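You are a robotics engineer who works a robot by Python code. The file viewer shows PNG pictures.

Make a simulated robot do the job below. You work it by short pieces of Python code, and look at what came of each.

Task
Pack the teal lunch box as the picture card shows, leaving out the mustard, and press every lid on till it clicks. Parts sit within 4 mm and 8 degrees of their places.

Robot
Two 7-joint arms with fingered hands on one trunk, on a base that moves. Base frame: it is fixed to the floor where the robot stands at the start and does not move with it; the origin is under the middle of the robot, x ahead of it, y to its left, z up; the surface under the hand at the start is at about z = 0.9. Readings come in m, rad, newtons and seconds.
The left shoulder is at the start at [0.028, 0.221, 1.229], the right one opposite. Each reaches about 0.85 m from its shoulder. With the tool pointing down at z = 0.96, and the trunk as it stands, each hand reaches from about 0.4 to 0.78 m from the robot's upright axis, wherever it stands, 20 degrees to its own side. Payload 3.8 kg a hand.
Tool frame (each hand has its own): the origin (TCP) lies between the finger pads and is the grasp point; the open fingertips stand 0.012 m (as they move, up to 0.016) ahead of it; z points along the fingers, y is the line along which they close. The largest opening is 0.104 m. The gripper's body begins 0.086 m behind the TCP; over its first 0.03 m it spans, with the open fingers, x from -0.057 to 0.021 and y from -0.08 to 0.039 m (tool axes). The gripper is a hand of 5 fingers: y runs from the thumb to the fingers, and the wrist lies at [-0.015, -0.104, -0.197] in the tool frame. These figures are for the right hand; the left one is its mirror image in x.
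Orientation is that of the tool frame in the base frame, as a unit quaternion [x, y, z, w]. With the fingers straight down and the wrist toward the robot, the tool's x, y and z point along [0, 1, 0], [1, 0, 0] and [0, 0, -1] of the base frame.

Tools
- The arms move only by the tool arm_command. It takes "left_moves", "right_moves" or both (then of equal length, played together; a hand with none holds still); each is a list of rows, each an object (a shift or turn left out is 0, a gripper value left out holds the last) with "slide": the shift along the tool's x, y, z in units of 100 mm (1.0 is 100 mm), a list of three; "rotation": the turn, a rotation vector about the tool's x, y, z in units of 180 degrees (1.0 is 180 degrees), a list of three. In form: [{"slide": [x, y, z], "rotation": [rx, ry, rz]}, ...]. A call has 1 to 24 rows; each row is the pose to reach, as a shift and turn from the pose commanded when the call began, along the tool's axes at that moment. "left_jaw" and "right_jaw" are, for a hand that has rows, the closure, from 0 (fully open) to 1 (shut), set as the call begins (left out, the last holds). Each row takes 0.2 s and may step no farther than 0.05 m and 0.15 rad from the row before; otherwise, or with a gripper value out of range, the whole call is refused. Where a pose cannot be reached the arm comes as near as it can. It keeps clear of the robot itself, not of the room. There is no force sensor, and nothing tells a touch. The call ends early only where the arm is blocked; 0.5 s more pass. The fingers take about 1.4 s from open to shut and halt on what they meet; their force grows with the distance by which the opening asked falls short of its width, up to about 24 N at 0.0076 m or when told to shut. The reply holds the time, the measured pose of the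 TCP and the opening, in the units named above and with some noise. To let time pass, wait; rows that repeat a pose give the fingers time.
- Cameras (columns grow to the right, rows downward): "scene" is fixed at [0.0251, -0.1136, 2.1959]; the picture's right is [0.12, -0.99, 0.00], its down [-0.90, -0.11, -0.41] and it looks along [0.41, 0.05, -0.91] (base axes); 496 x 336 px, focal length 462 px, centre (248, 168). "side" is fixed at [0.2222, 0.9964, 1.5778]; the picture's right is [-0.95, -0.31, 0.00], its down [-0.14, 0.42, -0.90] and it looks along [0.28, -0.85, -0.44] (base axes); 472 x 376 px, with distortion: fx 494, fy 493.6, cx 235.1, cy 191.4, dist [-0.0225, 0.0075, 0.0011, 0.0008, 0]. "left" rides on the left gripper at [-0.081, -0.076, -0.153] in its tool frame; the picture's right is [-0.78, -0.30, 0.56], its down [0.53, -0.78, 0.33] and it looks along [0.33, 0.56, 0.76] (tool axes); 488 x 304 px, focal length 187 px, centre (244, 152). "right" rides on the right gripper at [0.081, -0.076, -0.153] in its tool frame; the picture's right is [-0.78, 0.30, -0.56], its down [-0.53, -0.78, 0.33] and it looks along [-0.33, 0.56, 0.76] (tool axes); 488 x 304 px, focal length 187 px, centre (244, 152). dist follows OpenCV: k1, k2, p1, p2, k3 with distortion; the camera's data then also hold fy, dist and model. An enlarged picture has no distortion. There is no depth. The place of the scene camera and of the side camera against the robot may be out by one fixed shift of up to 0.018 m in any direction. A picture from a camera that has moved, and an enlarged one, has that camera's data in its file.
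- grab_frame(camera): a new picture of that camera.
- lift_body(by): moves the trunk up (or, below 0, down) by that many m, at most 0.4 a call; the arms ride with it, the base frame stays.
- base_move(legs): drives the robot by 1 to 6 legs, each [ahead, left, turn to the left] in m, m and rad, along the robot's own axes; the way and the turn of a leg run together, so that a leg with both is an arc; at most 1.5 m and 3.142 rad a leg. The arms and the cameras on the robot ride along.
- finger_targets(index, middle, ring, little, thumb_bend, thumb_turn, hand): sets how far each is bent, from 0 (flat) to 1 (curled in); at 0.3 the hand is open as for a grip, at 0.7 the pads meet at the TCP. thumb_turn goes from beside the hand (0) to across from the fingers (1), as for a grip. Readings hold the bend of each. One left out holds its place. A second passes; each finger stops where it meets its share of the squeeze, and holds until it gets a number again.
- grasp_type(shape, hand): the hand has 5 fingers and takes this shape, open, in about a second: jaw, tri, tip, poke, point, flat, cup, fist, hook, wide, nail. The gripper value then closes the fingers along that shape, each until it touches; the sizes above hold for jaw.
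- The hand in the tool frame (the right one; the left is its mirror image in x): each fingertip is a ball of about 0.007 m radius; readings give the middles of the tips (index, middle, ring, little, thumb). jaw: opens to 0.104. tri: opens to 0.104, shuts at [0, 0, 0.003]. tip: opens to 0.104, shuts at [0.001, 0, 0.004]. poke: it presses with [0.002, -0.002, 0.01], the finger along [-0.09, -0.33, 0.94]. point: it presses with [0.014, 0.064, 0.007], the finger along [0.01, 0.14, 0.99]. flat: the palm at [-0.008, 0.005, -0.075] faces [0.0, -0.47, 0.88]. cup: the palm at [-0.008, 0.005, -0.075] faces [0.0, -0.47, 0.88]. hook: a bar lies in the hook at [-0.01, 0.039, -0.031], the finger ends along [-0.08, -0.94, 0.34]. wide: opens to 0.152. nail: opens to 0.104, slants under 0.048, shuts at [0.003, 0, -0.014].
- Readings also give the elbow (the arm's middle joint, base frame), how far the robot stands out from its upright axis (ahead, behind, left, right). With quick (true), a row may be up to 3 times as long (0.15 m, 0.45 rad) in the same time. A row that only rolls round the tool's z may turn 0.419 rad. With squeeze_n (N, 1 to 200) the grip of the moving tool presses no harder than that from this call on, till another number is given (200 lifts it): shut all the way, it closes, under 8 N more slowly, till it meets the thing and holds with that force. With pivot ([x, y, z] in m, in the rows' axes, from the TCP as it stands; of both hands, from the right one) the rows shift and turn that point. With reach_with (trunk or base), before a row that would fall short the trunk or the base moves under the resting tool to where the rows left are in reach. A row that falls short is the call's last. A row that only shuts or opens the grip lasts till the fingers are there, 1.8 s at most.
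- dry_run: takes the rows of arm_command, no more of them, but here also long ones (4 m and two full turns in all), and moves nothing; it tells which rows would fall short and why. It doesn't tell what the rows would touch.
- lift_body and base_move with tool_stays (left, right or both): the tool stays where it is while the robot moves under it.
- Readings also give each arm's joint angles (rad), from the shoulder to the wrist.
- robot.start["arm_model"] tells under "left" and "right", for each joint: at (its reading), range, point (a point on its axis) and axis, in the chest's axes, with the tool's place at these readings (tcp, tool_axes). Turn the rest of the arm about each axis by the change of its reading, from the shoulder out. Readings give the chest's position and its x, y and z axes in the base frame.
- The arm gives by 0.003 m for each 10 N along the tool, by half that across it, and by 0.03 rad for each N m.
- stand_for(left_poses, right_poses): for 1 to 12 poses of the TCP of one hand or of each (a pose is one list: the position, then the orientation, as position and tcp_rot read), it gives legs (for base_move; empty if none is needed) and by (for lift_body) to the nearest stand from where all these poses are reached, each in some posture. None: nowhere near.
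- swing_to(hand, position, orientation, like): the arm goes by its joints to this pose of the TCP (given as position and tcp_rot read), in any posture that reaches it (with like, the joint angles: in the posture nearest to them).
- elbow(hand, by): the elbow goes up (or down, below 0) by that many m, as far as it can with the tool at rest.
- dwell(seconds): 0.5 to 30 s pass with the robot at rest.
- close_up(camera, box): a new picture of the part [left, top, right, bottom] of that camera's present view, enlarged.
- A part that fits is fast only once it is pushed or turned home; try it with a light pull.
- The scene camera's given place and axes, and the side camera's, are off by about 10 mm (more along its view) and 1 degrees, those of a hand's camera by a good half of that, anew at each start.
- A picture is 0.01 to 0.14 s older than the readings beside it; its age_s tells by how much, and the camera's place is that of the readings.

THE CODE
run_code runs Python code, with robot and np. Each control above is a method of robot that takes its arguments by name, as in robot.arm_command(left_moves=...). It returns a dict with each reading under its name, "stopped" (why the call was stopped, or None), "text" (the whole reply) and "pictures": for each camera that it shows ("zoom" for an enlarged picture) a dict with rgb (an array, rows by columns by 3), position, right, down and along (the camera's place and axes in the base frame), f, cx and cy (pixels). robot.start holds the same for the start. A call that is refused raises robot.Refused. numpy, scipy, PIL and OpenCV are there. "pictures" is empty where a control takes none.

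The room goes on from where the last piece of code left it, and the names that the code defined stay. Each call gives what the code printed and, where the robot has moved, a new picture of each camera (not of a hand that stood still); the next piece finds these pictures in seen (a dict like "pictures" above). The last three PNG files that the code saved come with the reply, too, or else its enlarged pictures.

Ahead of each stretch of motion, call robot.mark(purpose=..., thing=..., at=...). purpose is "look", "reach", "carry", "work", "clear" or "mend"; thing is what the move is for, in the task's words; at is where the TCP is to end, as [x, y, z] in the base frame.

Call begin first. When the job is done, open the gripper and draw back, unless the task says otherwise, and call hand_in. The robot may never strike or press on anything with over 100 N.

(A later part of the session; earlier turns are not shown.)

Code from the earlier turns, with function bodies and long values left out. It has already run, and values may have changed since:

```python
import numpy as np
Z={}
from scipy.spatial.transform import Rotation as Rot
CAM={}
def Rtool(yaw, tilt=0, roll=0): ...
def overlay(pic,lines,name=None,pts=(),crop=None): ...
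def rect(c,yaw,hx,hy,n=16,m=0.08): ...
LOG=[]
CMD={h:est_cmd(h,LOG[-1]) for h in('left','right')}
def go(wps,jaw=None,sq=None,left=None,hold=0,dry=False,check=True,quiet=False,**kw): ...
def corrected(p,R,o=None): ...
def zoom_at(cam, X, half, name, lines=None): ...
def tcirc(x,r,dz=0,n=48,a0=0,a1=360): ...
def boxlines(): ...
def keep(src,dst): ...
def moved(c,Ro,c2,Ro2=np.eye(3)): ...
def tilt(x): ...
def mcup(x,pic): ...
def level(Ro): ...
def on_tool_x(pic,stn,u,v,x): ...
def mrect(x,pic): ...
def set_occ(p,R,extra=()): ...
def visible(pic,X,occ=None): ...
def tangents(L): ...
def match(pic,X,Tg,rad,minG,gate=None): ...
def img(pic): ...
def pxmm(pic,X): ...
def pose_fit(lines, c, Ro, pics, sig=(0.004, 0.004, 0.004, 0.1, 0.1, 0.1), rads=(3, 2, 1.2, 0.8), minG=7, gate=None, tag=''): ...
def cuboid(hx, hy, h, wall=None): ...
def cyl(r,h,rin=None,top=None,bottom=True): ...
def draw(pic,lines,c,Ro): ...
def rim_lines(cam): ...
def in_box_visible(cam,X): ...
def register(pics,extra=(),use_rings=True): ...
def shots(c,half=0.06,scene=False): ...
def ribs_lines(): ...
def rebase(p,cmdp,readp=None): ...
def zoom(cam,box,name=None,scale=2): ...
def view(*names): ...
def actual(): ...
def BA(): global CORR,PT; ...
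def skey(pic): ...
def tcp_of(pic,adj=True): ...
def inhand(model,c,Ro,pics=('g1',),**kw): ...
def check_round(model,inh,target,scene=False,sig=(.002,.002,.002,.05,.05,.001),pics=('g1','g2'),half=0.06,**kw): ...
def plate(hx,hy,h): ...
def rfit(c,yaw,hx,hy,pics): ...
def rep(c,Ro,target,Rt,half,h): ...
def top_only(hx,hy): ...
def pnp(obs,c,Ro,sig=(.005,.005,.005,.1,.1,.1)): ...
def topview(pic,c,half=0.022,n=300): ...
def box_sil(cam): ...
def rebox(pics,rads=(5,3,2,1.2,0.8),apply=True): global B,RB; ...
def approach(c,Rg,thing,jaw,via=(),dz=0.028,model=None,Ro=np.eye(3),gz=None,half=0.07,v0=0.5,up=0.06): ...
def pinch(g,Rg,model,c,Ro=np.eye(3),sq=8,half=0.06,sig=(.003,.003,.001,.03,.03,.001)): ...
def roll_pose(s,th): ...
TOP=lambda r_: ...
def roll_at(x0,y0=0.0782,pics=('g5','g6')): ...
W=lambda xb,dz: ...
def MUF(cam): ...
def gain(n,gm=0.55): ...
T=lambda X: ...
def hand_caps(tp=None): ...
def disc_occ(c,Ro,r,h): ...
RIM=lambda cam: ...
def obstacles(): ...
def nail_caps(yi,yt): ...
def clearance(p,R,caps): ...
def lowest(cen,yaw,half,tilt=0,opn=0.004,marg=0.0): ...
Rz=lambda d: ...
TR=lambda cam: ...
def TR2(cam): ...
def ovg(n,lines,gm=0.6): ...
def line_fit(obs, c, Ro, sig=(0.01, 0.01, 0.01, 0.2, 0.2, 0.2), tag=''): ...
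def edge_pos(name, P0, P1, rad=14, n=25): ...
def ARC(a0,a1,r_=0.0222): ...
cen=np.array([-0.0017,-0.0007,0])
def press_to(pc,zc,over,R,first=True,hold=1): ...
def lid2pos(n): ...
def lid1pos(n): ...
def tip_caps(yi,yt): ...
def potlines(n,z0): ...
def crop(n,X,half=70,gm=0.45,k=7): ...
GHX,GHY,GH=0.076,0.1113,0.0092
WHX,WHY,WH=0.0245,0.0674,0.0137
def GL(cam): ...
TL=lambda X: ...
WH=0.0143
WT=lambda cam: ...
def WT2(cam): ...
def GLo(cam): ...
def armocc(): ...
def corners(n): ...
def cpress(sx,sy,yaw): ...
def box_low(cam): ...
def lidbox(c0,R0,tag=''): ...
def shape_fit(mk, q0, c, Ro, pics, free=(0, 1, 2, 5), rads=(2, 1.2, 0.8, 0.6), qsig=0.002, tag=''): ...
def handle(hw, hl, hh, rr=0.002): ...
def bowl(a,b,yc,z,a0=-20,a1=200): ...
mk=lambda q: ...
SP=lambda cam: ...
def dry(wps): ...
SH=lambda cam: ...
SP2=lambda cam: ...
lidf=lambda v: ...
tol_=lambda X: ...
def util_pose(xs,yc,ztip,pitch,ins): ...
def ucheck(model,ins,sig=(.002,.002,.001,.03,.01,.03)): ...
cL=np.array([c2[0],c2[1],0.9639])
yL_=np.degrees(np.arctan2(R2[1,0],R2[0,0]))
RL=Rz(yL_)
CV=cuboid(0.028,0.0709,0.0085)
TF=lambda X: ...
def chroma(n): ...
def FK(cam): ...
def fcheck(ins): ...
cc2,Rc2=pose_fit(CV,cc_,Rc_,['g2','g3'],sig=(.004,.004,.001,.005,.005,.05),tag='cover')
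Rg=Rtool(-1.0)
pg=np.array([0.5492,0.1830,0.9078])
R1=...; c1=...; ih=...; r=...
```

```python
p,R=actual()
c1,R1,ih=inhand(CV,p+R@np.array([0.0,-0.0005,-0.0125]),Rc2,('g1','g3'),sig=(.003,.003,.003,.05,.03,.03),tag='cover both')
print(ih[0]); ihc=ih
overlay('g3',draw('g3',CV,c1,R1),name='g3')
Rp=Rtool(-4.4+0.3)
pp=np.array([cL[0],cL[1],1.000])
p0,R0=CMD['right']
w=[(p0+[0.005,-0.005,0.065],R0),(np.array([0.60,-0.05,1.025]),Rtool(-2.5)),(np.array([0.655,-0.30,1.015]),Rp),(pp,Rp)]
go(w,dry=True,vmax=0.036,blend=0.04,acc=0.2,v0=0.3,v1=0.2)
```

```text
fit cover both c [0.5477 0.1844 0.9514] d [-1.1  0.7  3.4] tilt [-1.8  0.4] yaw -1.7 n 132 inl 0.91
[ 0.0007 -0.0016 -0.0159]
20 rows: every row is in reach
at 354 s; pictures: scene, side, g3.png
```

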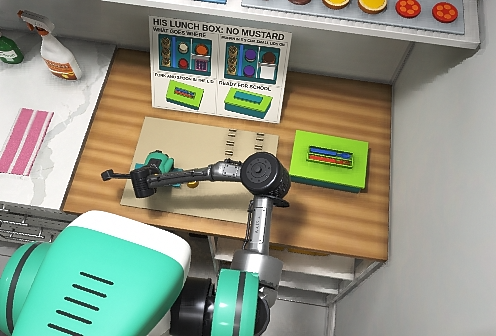

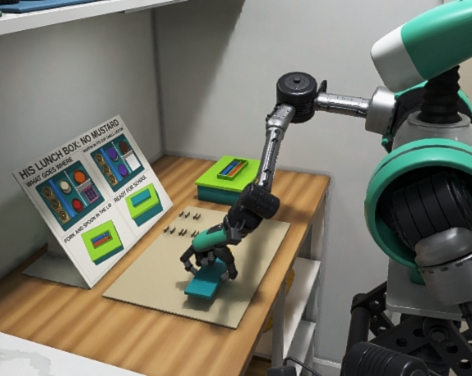

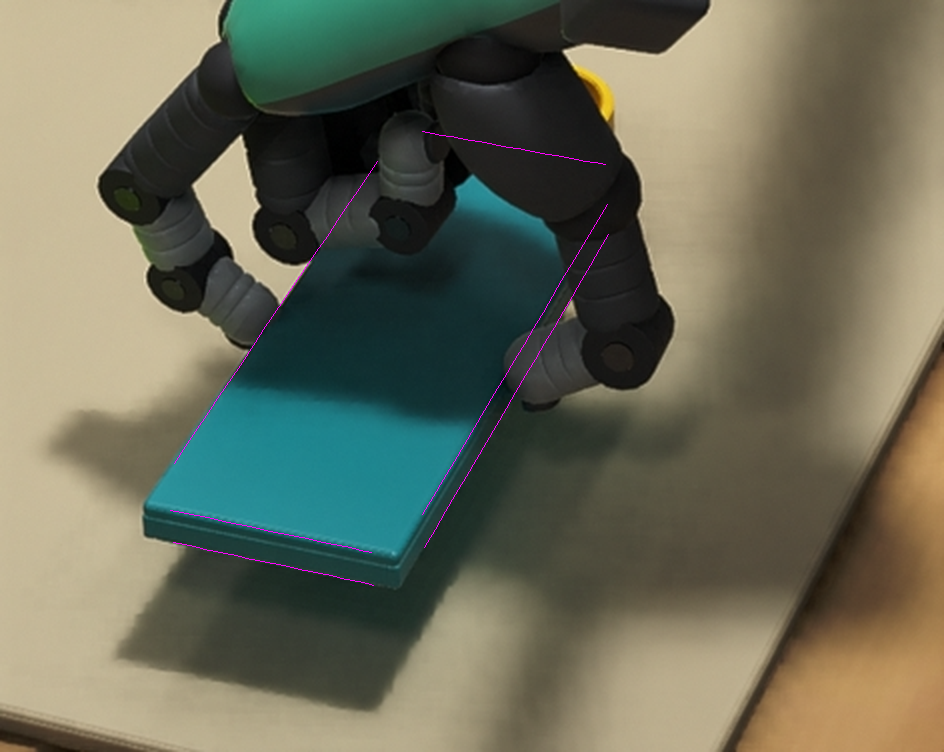

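```python
robot.mark(purpose='carry',thing='teal cover',at=[0.657,-0.3205,0.972])
Rp=Rtool(-3.4)
pp=np.array([cL[0]+0.001,cL[1]-0.0005,0.995])
w=[(p0+[0.005,-0.005,0.065],R0),(np.array([0.60,-0.05,1.025]),Rtool(-2.2)),(np.array([0.655,-0.30,1.015]),Rp),(pp,Rp)]
r=go(w,vmax=0.036,blend=0.04,acc=0.2,v0=0.3,v1=0.2)
def ccheck(ins,half=0.095):
    p,R=actual(); c=p+R@ins[0]; Ro=R@ins[1]
    zoom_at('right',c+[0,0.005,-0.008],half,'g1'); zoom_at('side',c+[0,0.02,-0.008],0.065,'g2'); zoom_at('scene',c,0.10,'g3')
    c,Ro,ih=inhand(CV,c,Ro,('g1','g2','g3'),sig=(.002,.002,.002,.04,.02,.03),rads=(2.5,1.5,1.0,0.7),tag='cover')
    print(' in hand',ih[0],' lid frame',(tol_(c)*1000).round(1))
    well=[l+[0,0,WH] for l in rect([0,0,0],0,WHX,WHY,n=8,m=0)]; well=[l@RL.T+cL for l in well]
    for k in('g1','g2','g3'): overlay(k,draw(k,CV,c,Ro)+well,name=k)
    return c,Ro,ih
c1,R1,ih=ccheck((np.array([0.0005,-0.001,-0.014]),ihc[1]))
```

```text
t 359.1 n 20 stop None cmd [ 0.658 -0.321  0.995] err [ 0.6 -1.5  0.8] rot [-0.01 -0.32  0.16] w 0.053 idx [ 0.0002  0.0329 -0.0099] th [ 0.0004 -0.0339 -0.0107] elbow [0.236, -0.3992, 1.2483] chest z 1.235
 fit cover c [ 0.6582 -0.321   1.0085] d [ 1.  -0.2 -0.6] tilt [-1.7 -0.2] yaw -3.5 n 152 inl 0.91
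 in hand [ 0.0003  0.     -0.0134]  lid frame [ 1.3 -0.4 44.6]
at 359 s; pictures: scene, right, side, g1.png, g2.png, g3.png
```

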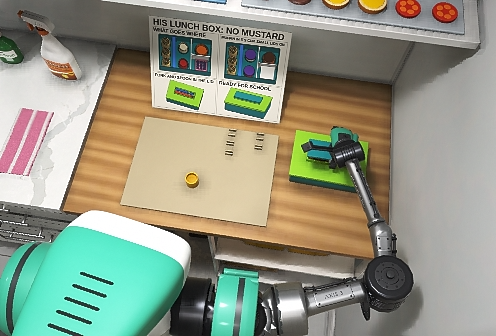

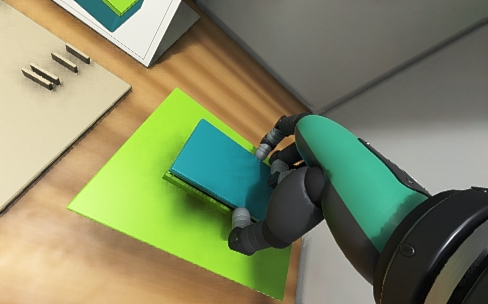

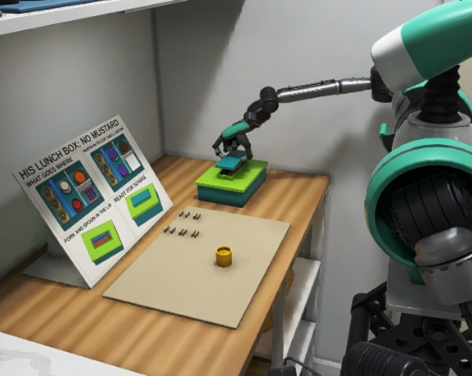

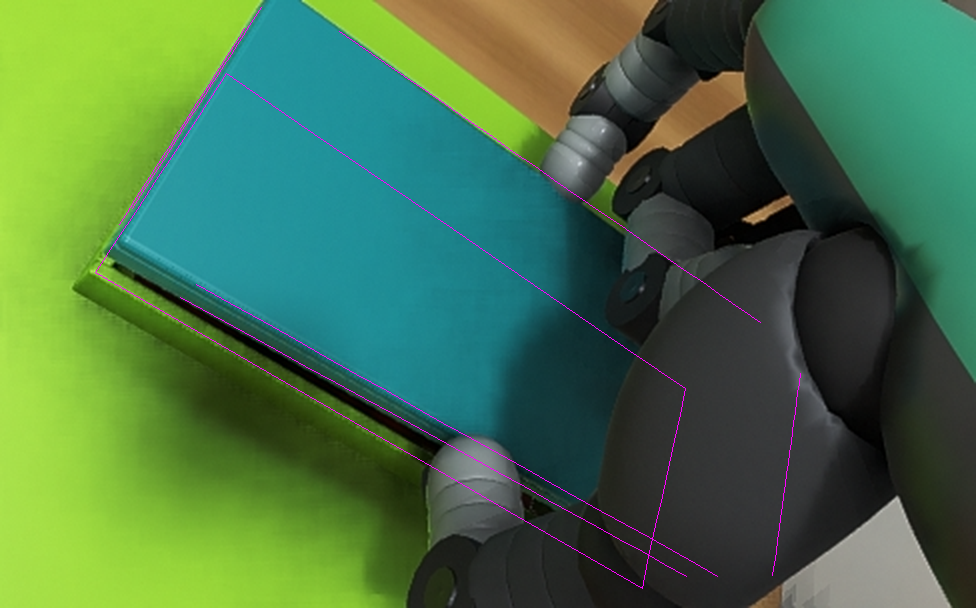

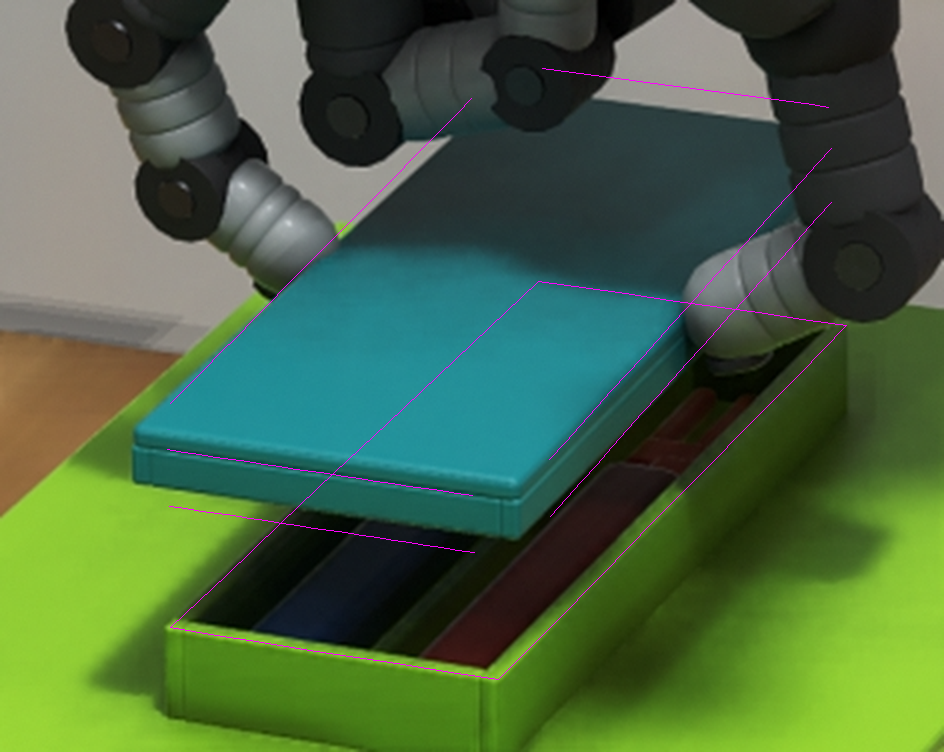

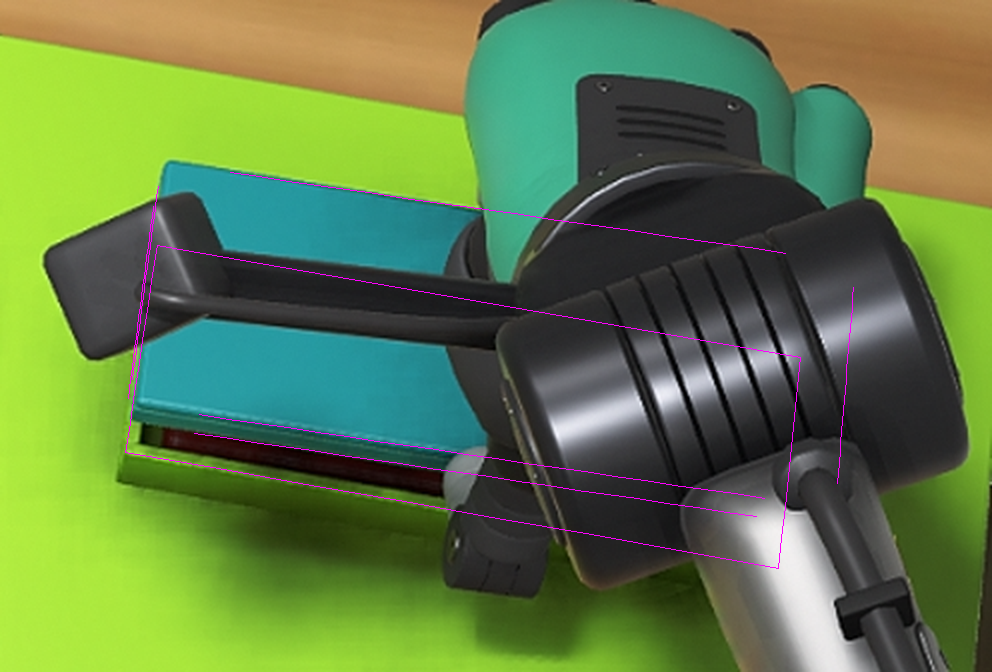

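```python
p,R=tcp_of('g1'); set_occ(p,R)
best=[]
for pit in (0,1,2,3):
    R0_=Rot.from_euler('x',pit,degrees=True).as_matrix()@Rz(-4)
    c_,R_=pose_fit(CV,c1+[0,0,-0.0005],R0_,['g1','g2','g3'],sig=(.002,.002,.002,.04,.03,.03),rads=(1.5,1.0,0.7),tag=f'p{pit}')
    best.append((c_,R_))
c_,R_=best[2]
print(R.T@(c_-p),(tol_(c_)*1000).round(1))
for k in('g1','g2','g3'): overlay(k,draw(k,CV,c_,R_),name=k)
```

```text
fit p0 c [ 0.6578 -0.3211  1.0081] d [-0.4 -0.1  0.1] tilt [ 0.8 -0.3] yaw -3.1 n 181 inl 0.92
 fit p1 c [ 0.6578 -0.3211  1.0081] d [-0.4 -0.1  0.1] tilt [ 0.8 -0.3] yaw -3.2 n 183 inl 0.90
 fit p2 c [ 0.6578 -0.3211  1.0081] d [-0.4 -0.1  0.1] tilt [ 0.8 -0.3] yaw -3.2 n 184 inl 0.92
 fit p3 c [ 0.6578 -0.3211  1.0081] d [-0.4 -0.1  0.1] tilt [ 0.8 -0.3] yaw -3.2 n 186 inl 0.94
[ 0.0002 -0.0004 -0.013 ] [ 0.9 -0.5 44.2]
at 359 s; pictures: g1.png, g2.png, g3.png
```

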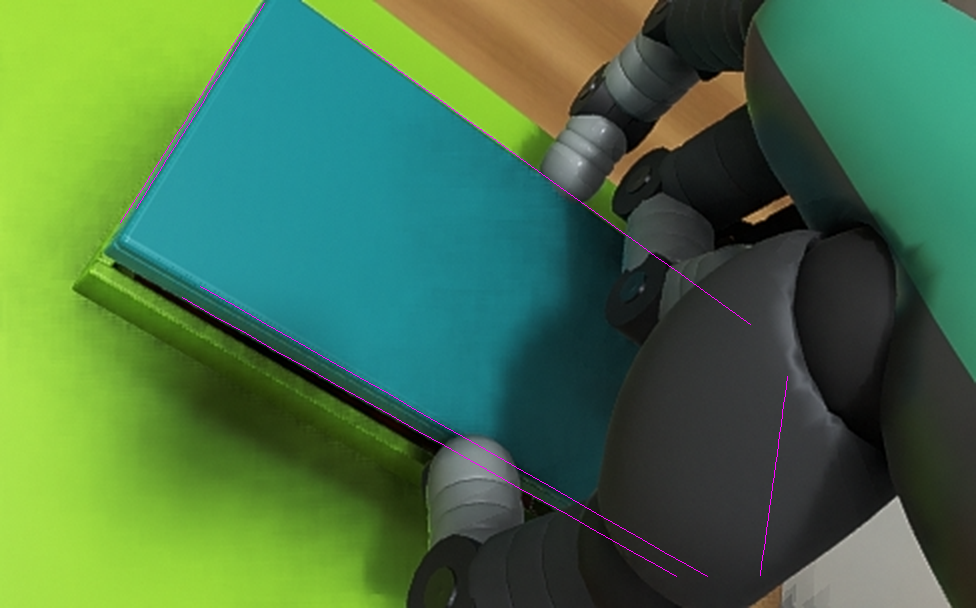

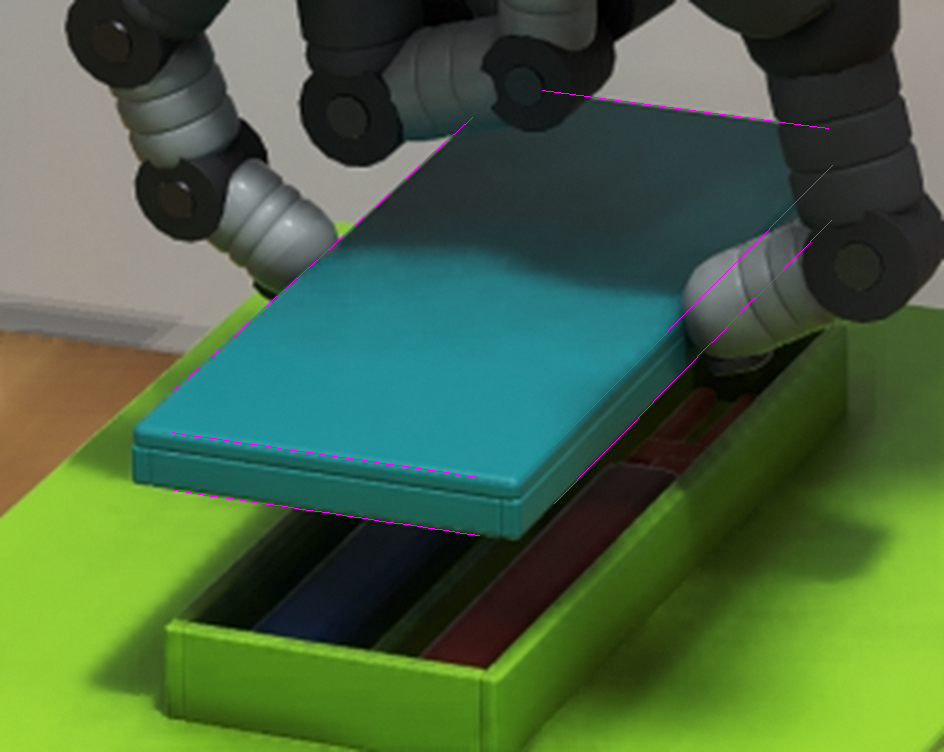

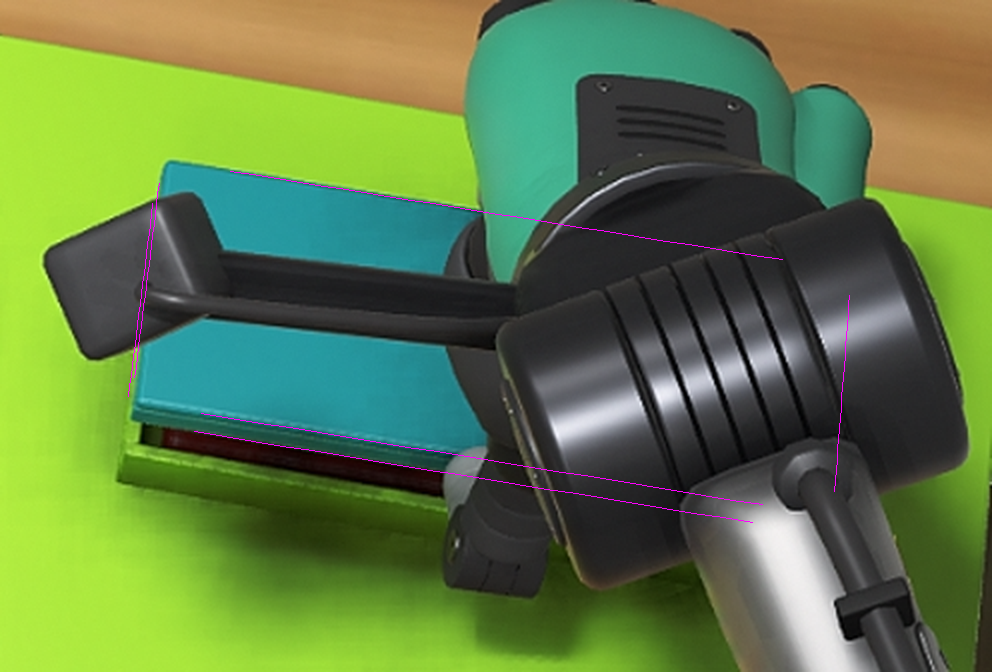

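```python
ihc=(R.T@(c_-p),R.T@R_)
def aim(c_now,R_now,c_goal,R_goal,gain=1.0):
    dR=Rot.from_rotvec(gain*Rot.from_matrix(R_goal@R_now.T).as_rotvec()).as_matrix()
    pc,Rc=CMD['right']
    return c_goal+dR@(pc-c_now), dR@Rc
Rw=Rot.from_euler('y',-0.3,degrees=True).as_matrix()@Rz(-4.45)
cg=np.array([0.6571,-0.3205,0.9782+0.0085+0.0025])
pn,Rn=aim(c_,R_,cg,Rw,gain=0.9); print(pn-CMD['right'][0])
r=go([(pn+[0,0,0.008],Rn),(pn,Rn)],vmax=0.007,blend=0.003,v0=0.7,v1=0.4)
c1,R1,ih=ccheck(ihc,half=0.11)
```

```text
[-0.0007  0.0004 -0.0189]
t 360.2 n 4 stop None cmd [ 0.6572 -0.3206  0.9761] err [ 0.6 -0.1  1.5] rot [0.09 0.02 0.17] w 0.053 idx [ 0.0002  0.0329 -0.0099] th [ 0.0004 -0.0339 -0.0107] elbow [0.2416, -0.3971, 1.2477] chest z 1.235
 fit cover c [ 0.6574 -0.3202  0.9886] d [ 0.1 -0.3 -0.7] tilt [ 0.3 -0.2] yaw -4.1 n 187 inl 0.96
 in hand [-0.     -0.0003 -0.0123]  lid frame [ 0.5  0.4 24.7]
at 360 s; pictures: scene, right, side, g1.png, g2.png, g3.png
```

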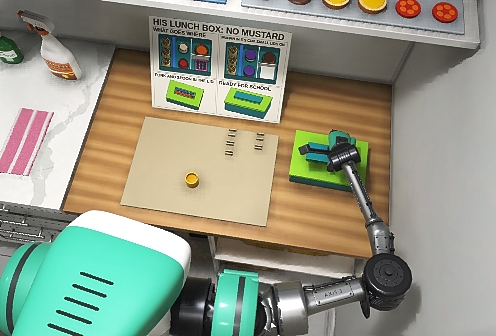

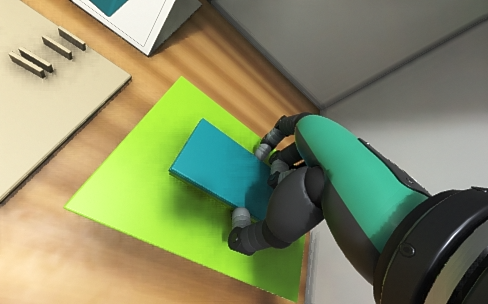

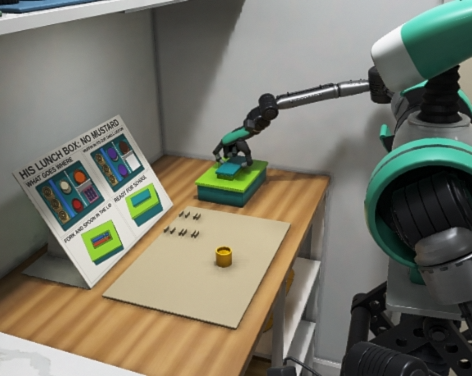

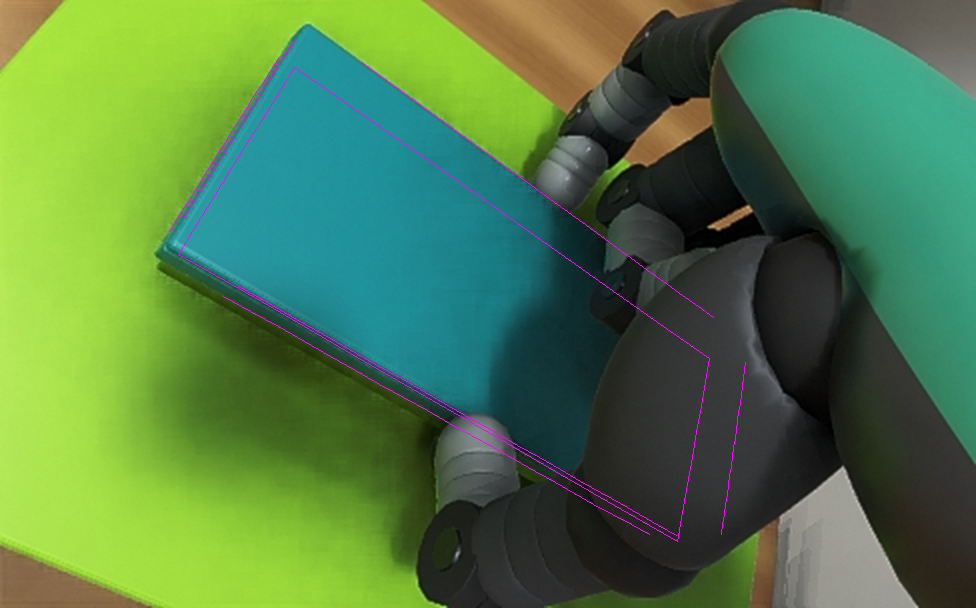

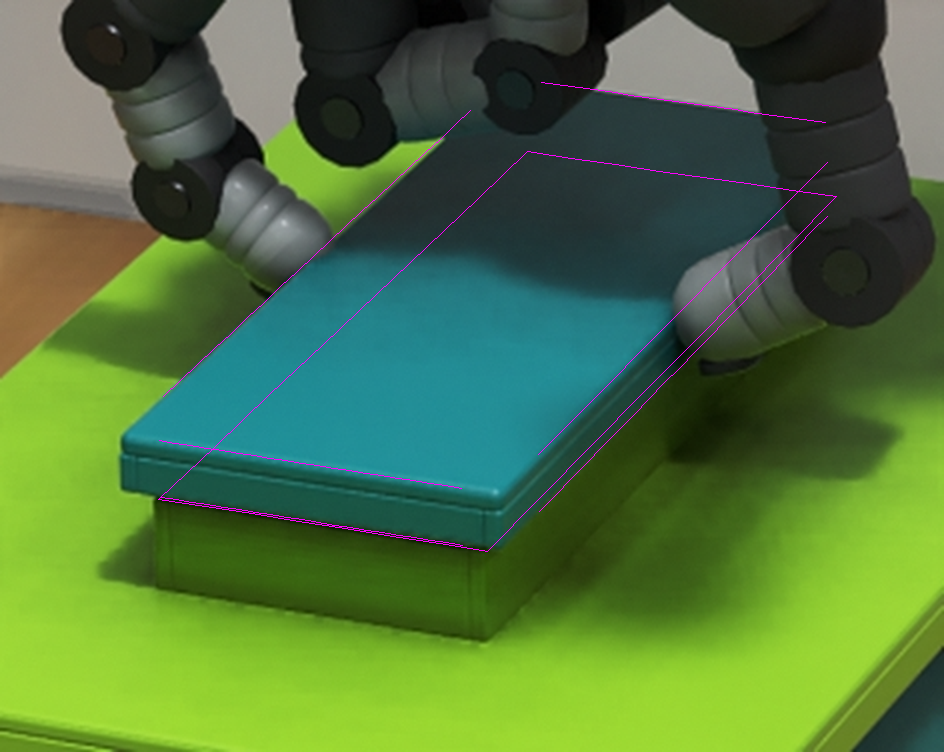

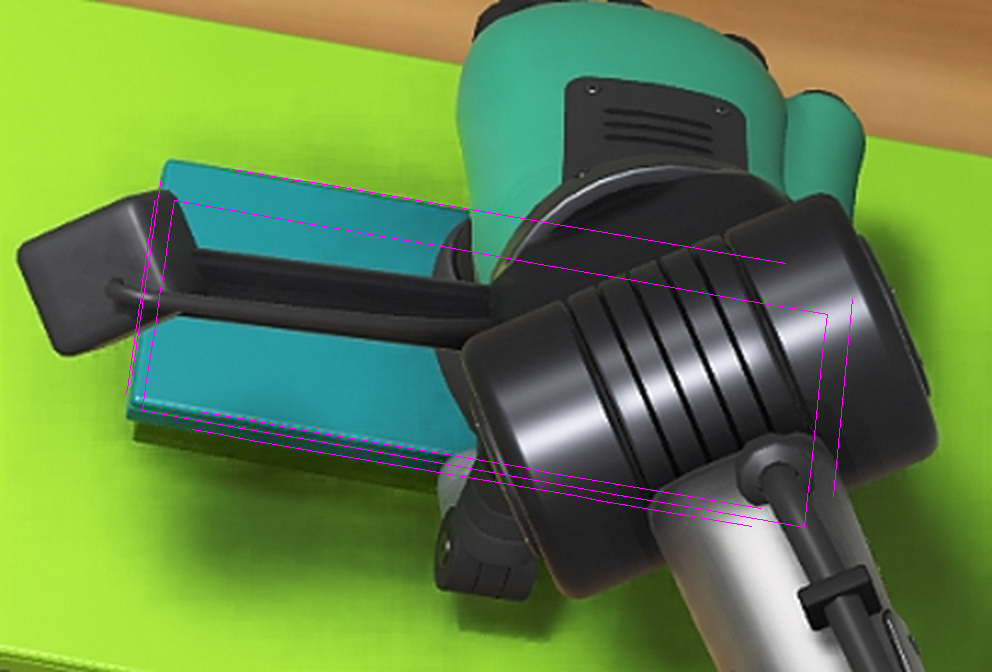

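```python
ihc=ih
pc,Rc=CMD['right']
Rn=Rz(-0.3)@Rc
pn=pc+[-0.0005,0,0]
r=go([(pn+[0,0,-0.0012],Rn),(pn+[0,0,-0.0065],Rn)],vmax=0.002,blend=0.0003,v0=0.6,v1=0.6)
c1,R1,ih=ccheck(ihc,half=0.11)
zoom_at('side',cL+[0,0.05,0.015],0.04,'g4'); view('g4')
```

```text
t 361.5 n 5 stop None cmd [ 0.6567 -0.3206  0.9696] err [-0.1  0.7  0.8] rot [-0.07 -0.14 -0.1 ] w 0.0531 idx [ 0.0002  0.0329 -0.0099] th [ 0.0004 -0.0339 -0.0107] elbow [0.2385, -0.399, 1.2426] chest z 1.2351
 fit cover c [ 0.6568 -0.32    0.9834] d [ 0.1 -0.   1.3] tilt [-0.  -0.2] yaw -4.6 n 187 inl 0.98
 in hand [-0.0001 -0.0002 -0.0136]  lid frame [-0.2  0.5 19.5]
at 362 s; pictures: scene, right, side, g2.png, g3.png, g4.png
```

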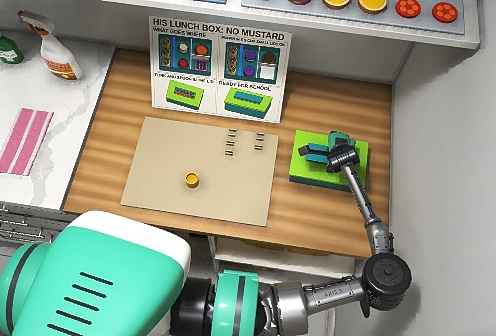

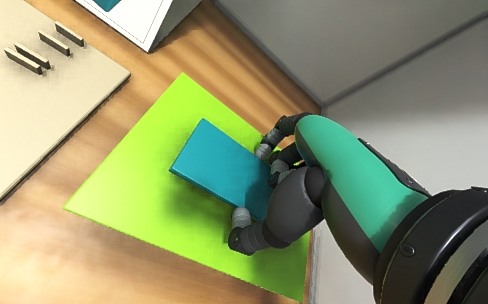

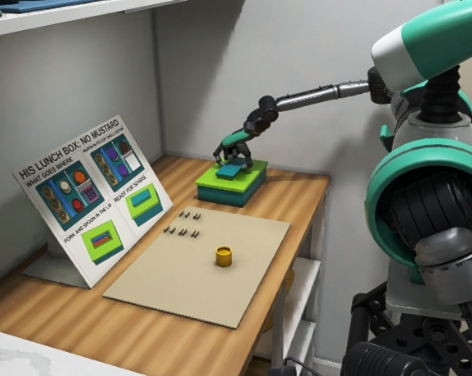

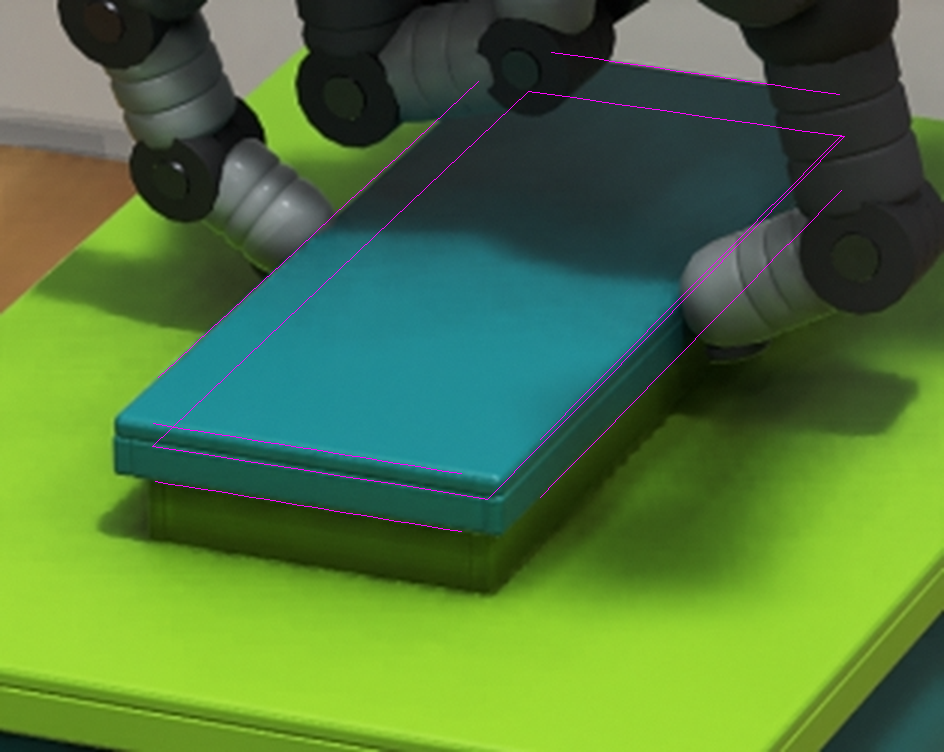

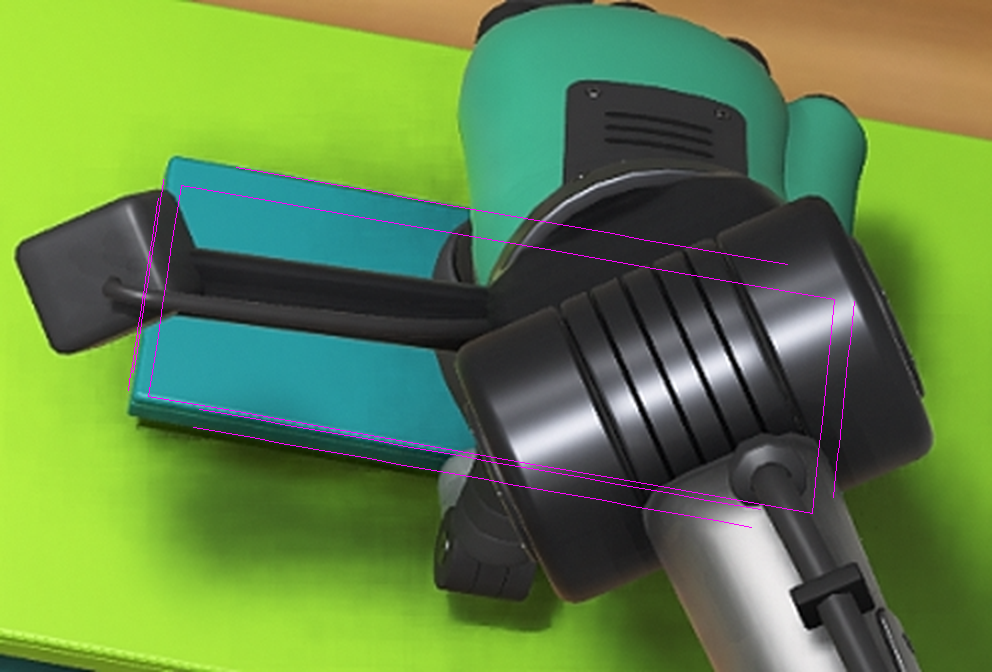

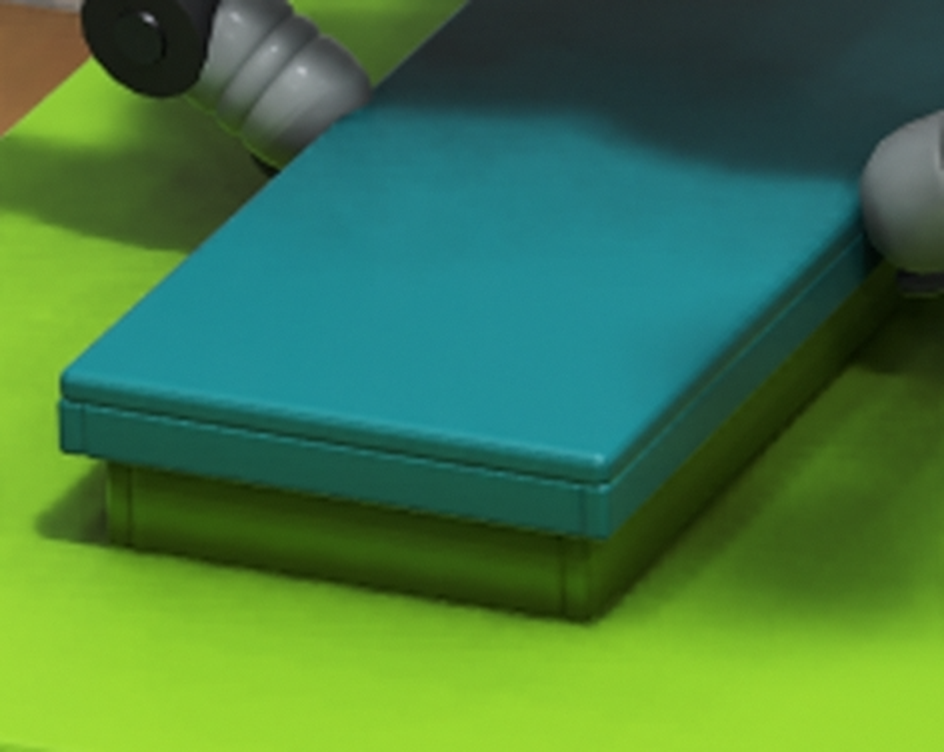

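```python
cv0,Rv0=c1,R1
robot.mark(purpose='clear',thing='teal cover',at=[0.657,-0.3205,1.015])
r=go([],hold=1,jaw=0.435)
print(r['right_grip_width'])
assert r['right_grip_width']>0.057
Rq=Rtool(-4.5)
pcp=np.array([0.6569,-0.3205,0])-Rq@cen; print(cen,pcp)
r=go([(np.array([CMD['right'][0][0],CMD['right'][0][1],0.995]),CMD['right'][1]),(np.array([pcp[0],pcp[1],1.015]),Rq)],vmax=0.02,blend=0.01,v0=0.5,v1=0.5)
SB=[213,160,253,192]
def covfit(c,Ro,tag):
    zoom('side',[208,152,262,195],'g2'); zoom('scene',[300,135,362,177],'g3'); zoom_at('right',c+[0,0.005,-0.005],0.11,'g1')
    p,R=tcp_of('g1'); set_occ(p,R)
    c,Ro=pose_fit(CV,c,Ro,['g1','g2','g3'],sig=(.002,.002,.002,.03,.02,.03),rads=(1.5,1.0,0.7),tag=tag); print('  lid frame',(tol_(c)*1000).round(1))
    return c,Ro
cv1,Rv1=covfit(cv0,Rv0,'released'); Z['cvA']=Z['g2']; CAM['cvA']='side'
view('g2'); view('g1')
```

```text
t 362.7 n 1 stop None cmd [ 0.6567 -0.3206  0.9696] err [-1.3  0.2  0.1] rot [-0.07 -0.14  0.07] w 0.0583 idx [ 0.0007  0.0358 -0.0056] th [-0.0008 -0.0368 -0.007 ] elbow [0.2385, -0.399, 1.2426] chest z 1.2351
0.0583
[-0.0017 -0.0007  0.    ] [ 0.6577 -0.3189  0.    ]
t 364.0 n 4 stop None cmd [ 0.6577 -0.3189  1.015 ] err [ 0.1 -0.5 -0.2] rot [-0.32  0.01  0.2 ] w 0.0588 idx [ 0.0007  0.0358 -0.0056] th [-0.0008 -0.0368 -0.007 ] elbow [0.2348, -0.3973, 1.2546] chest z 1.2336
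 fit released c [ 0.6567 -0.32    0.9835] d [-0.1 -0.   0.1] tilt [-0.  -0.2] yaw -4.8 n 242 inl 0.99
  lid frame [-0.3  0.5 19.6]
at 364 s; pictures: scene, right, side, g2.png, g1.png
```

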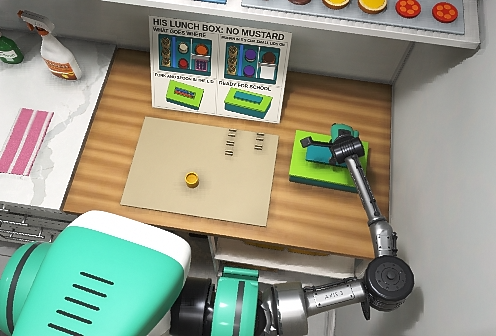

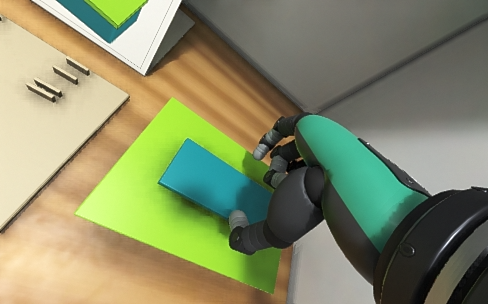

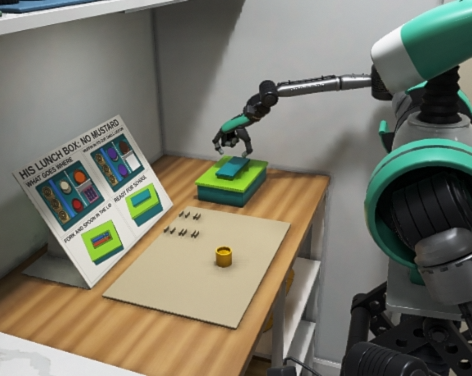

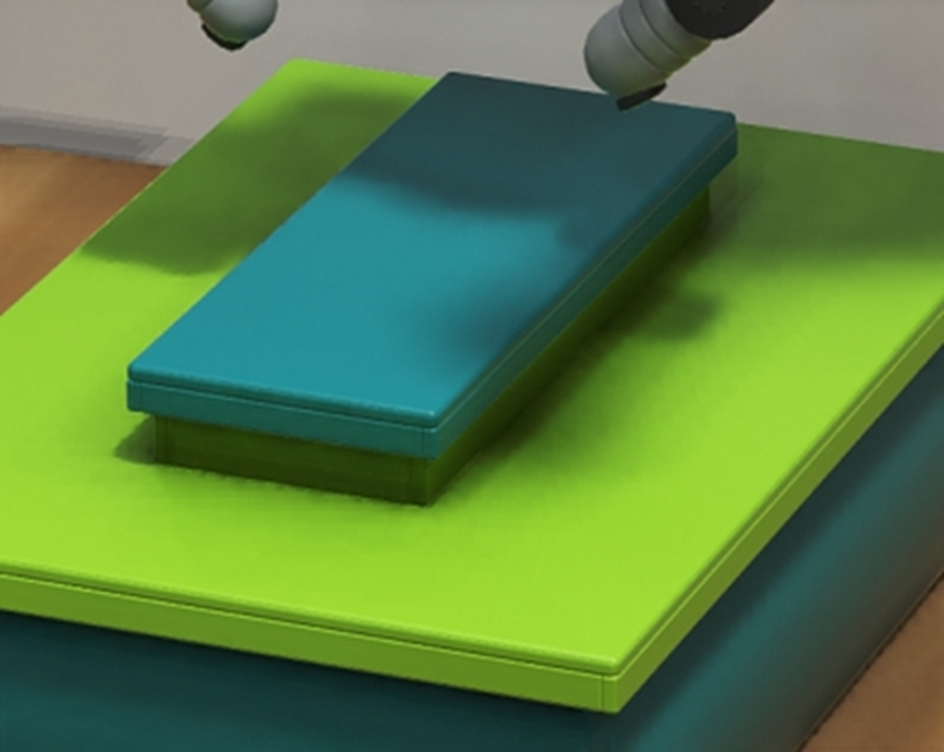

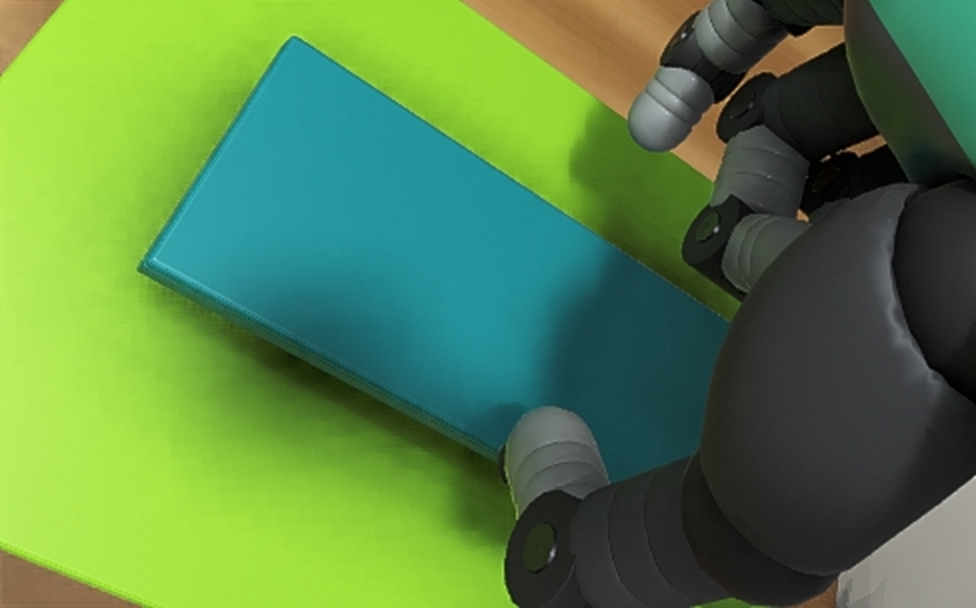

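```python
robot.mark(purpose='work',thing='teal cover',at=[float(pcp[0]),float(pcp[1]),0.993])
r=robot.grasp_type(shape='tri',hand='right'); LOG.append(r)
r=go([(np.array([pcp[0],pcp[1],1.003]),Rq)],jaw=1.0,sq=20,vmax=0.002,v0=1,v1=1)
print(r['right_fingertips'])
def cvedges(name):
    c,Ro=cv1,Rv1
    P=lambda x,y,z: c+Ro@np.array([x,y,z])
    out={}
    out['left bot']=edge_pos(name,P(-0.022,0.0704,-0.0085),P(0.022,0.0704,-0.0085),12)
    out['right top']=edge_pos(name,P(-0.022,-0.0704,0),P(0.022,-0.0704,0),12)
    out['far top']=edge_pos(name,P(0.028,0.02,0),P(0.028,0.065,0),12)
    L=lambda x,y,z: cL+RL@np.array([x,y,z])
    out['lid left bot']=edge_pos(name,L(-0.05,GHY,-0.0085),L(0.05,GHY,-0.0085),12)
    return out
zoom('side',[208,152,262,195],'cvB'); view('cvB')
```

```text
t 366.9 n 7 stop None cmd [ 0.6577 -0.3189  1.003 ] err [0.9 0.1 0.2] rot [-0.41 -0.07  0.04] w 0.0487 idx [0.0088 0.0333 0.0035] th [ 0.0004 -0.0299  0.003 ] elbow [0.2389, -0.3987, 1.2537] chest z 1.2336
[[0.0088, 0.0333, 0.0035], [-0.0093, 0.0297, 0.0042], [-0.0251, -0.0067, -0.0553], [-0.0369, -0.0078, -0.0613], [0.0004, -0.0299, 0.003]]
at 367 s; pictures: scene, right, side, cvB.png
```

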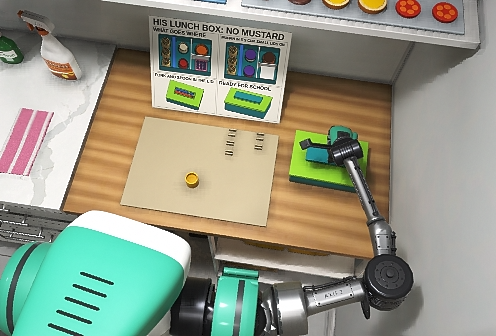

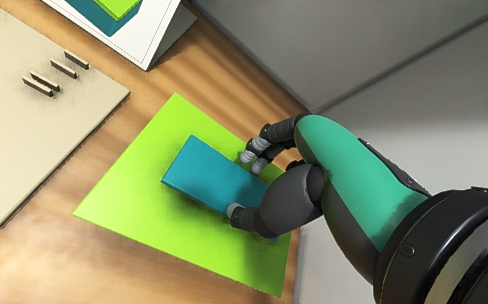

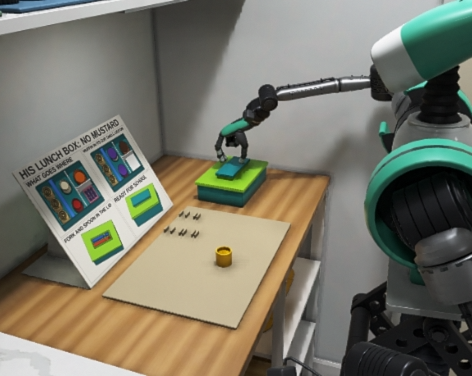

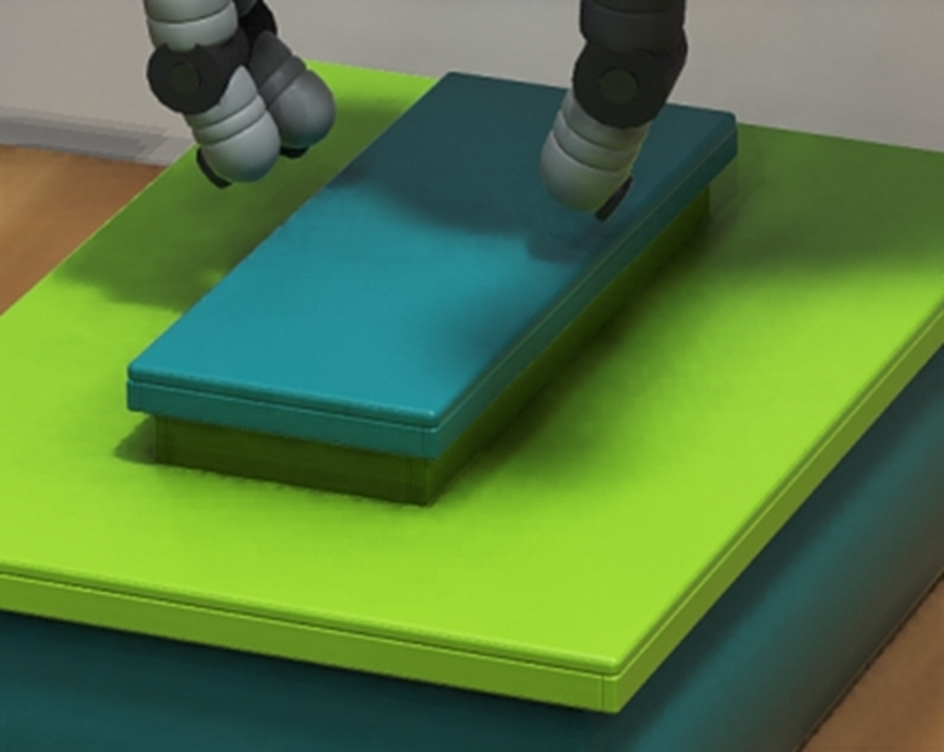

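```python
r_=robot.close_up(camera='side',box=[208,152,262,195])
print({k:v for k,v in r_.items() if k not in('pictures','text')}.keys())
print(r_['text'][:600])
zoom('side',[208,152,262,195],'cvB'); view('cvB')
```

```text
dict_keys(['stopped', '8.73 times; it has an f, cx and cy of its own'])
8.73 times; it has an f, cx and cy of its own
at 368 s; pictures: cvB.png
```

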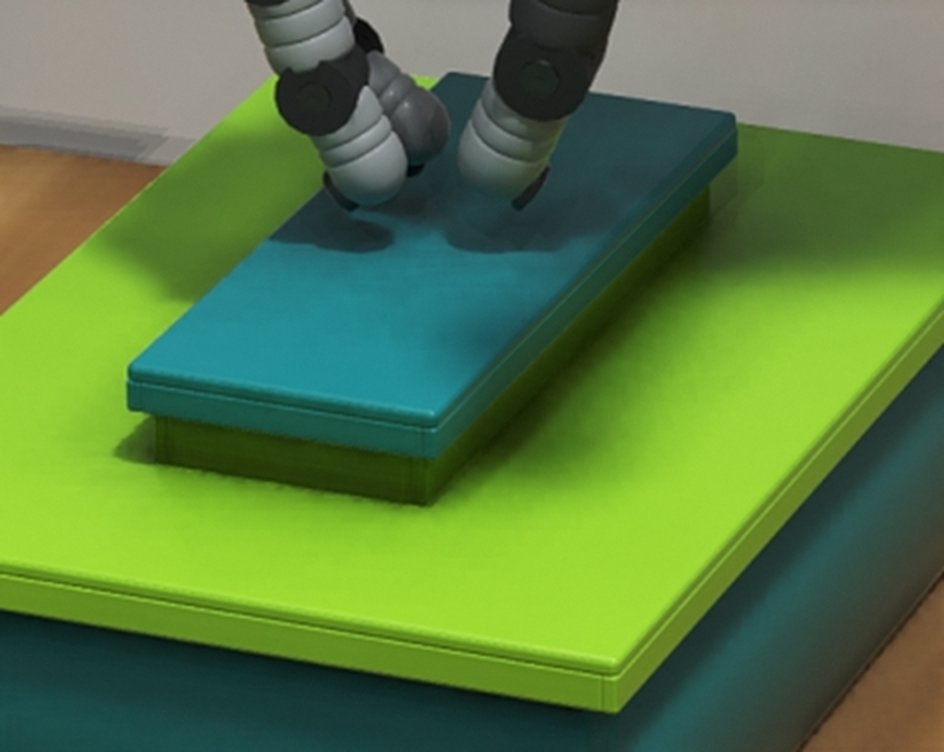

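```python
def cvE(name):
    return dict(leftbot=edge_pos(name,(165,416),(410,452),10),righttop=edge_pos(name,(640,99),(720,110),10),fartop=edge_pos(name,(150,350),(240,268),10),
                nearbot=edge_pos(name,(480,418),(700,195),10),lidleft=edge_pos(name,(60,618),(560,702),10),lidnear=edge_pos(name,(660,630),(920,335),10))
print(cvE('cvA')); print(cvE('cvB'))
zc=0.9835+0.0105
g=np.array([pcp[0]-0.2*0.009,pcp[1]-0.2*0.009,zc-0.009])
r=go([(np.array([pcp[0],pcp[1],zc]),Rq),(g,Rq)],jaw=1.0,sq=200,vmax=0.005,v0=0.6,v1=0.3,acc=0.2,hold=1,blend=0.002)
print(r['right_fingertips'])
zoom('side',[208,152,262,195],'cvC'); view('cvC'); print(cvE('cvC'))
```

```text
{'leftbot': np.float64(1.8), 'righttop': np.float64(0.4), 'fartop': np.float64(-3.7), 'nearbot': np.float64(-0.9), 'lidleft': np.float64(1.6), 'lidnear': np.float64(-4.5)}
{'leftbot': np.float64(1.8), 'righttop': np.float64(0.3), 'fartop': np.float64(-3.7), 'nearbot': np.float64(-0.9), 'lidleft': np.float64(1.6), 'lidnear': np.float64(-4.6)}
t 370.4 n 7 stop None cmd [ 0.6559 -0.3207  0.985 ] err [0.8 0.9 7.9] rot [-0.28 -0.88  0.04] w 0.0 idx [0.0093 0.0024 0.0027] th [-0.0001 -0.0022  0.0008] elbow [0.2368, -0.4022, 1.2521] chest z 1.2341
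[[0.0093, 0.0024, 0.0027], [-0.0099, 0.0001, 0.0026], [-0.0253, -0.0059, -0.0654], [-0.0374, -0.0061, -0.0708], [-0.0001, -0.0022, 0.0008]]
{'leftbot': np.float64(8.4), 'righttop': np.float64(6.9), 'fartop': np.float64(0.4), 'nearbot': np.float64(2.6), 'lidleft': np.float64(1.7), 'lidnear': np.float64(-4.5)}
at 370 s; pictures: scene, right, side, cvC.png
```

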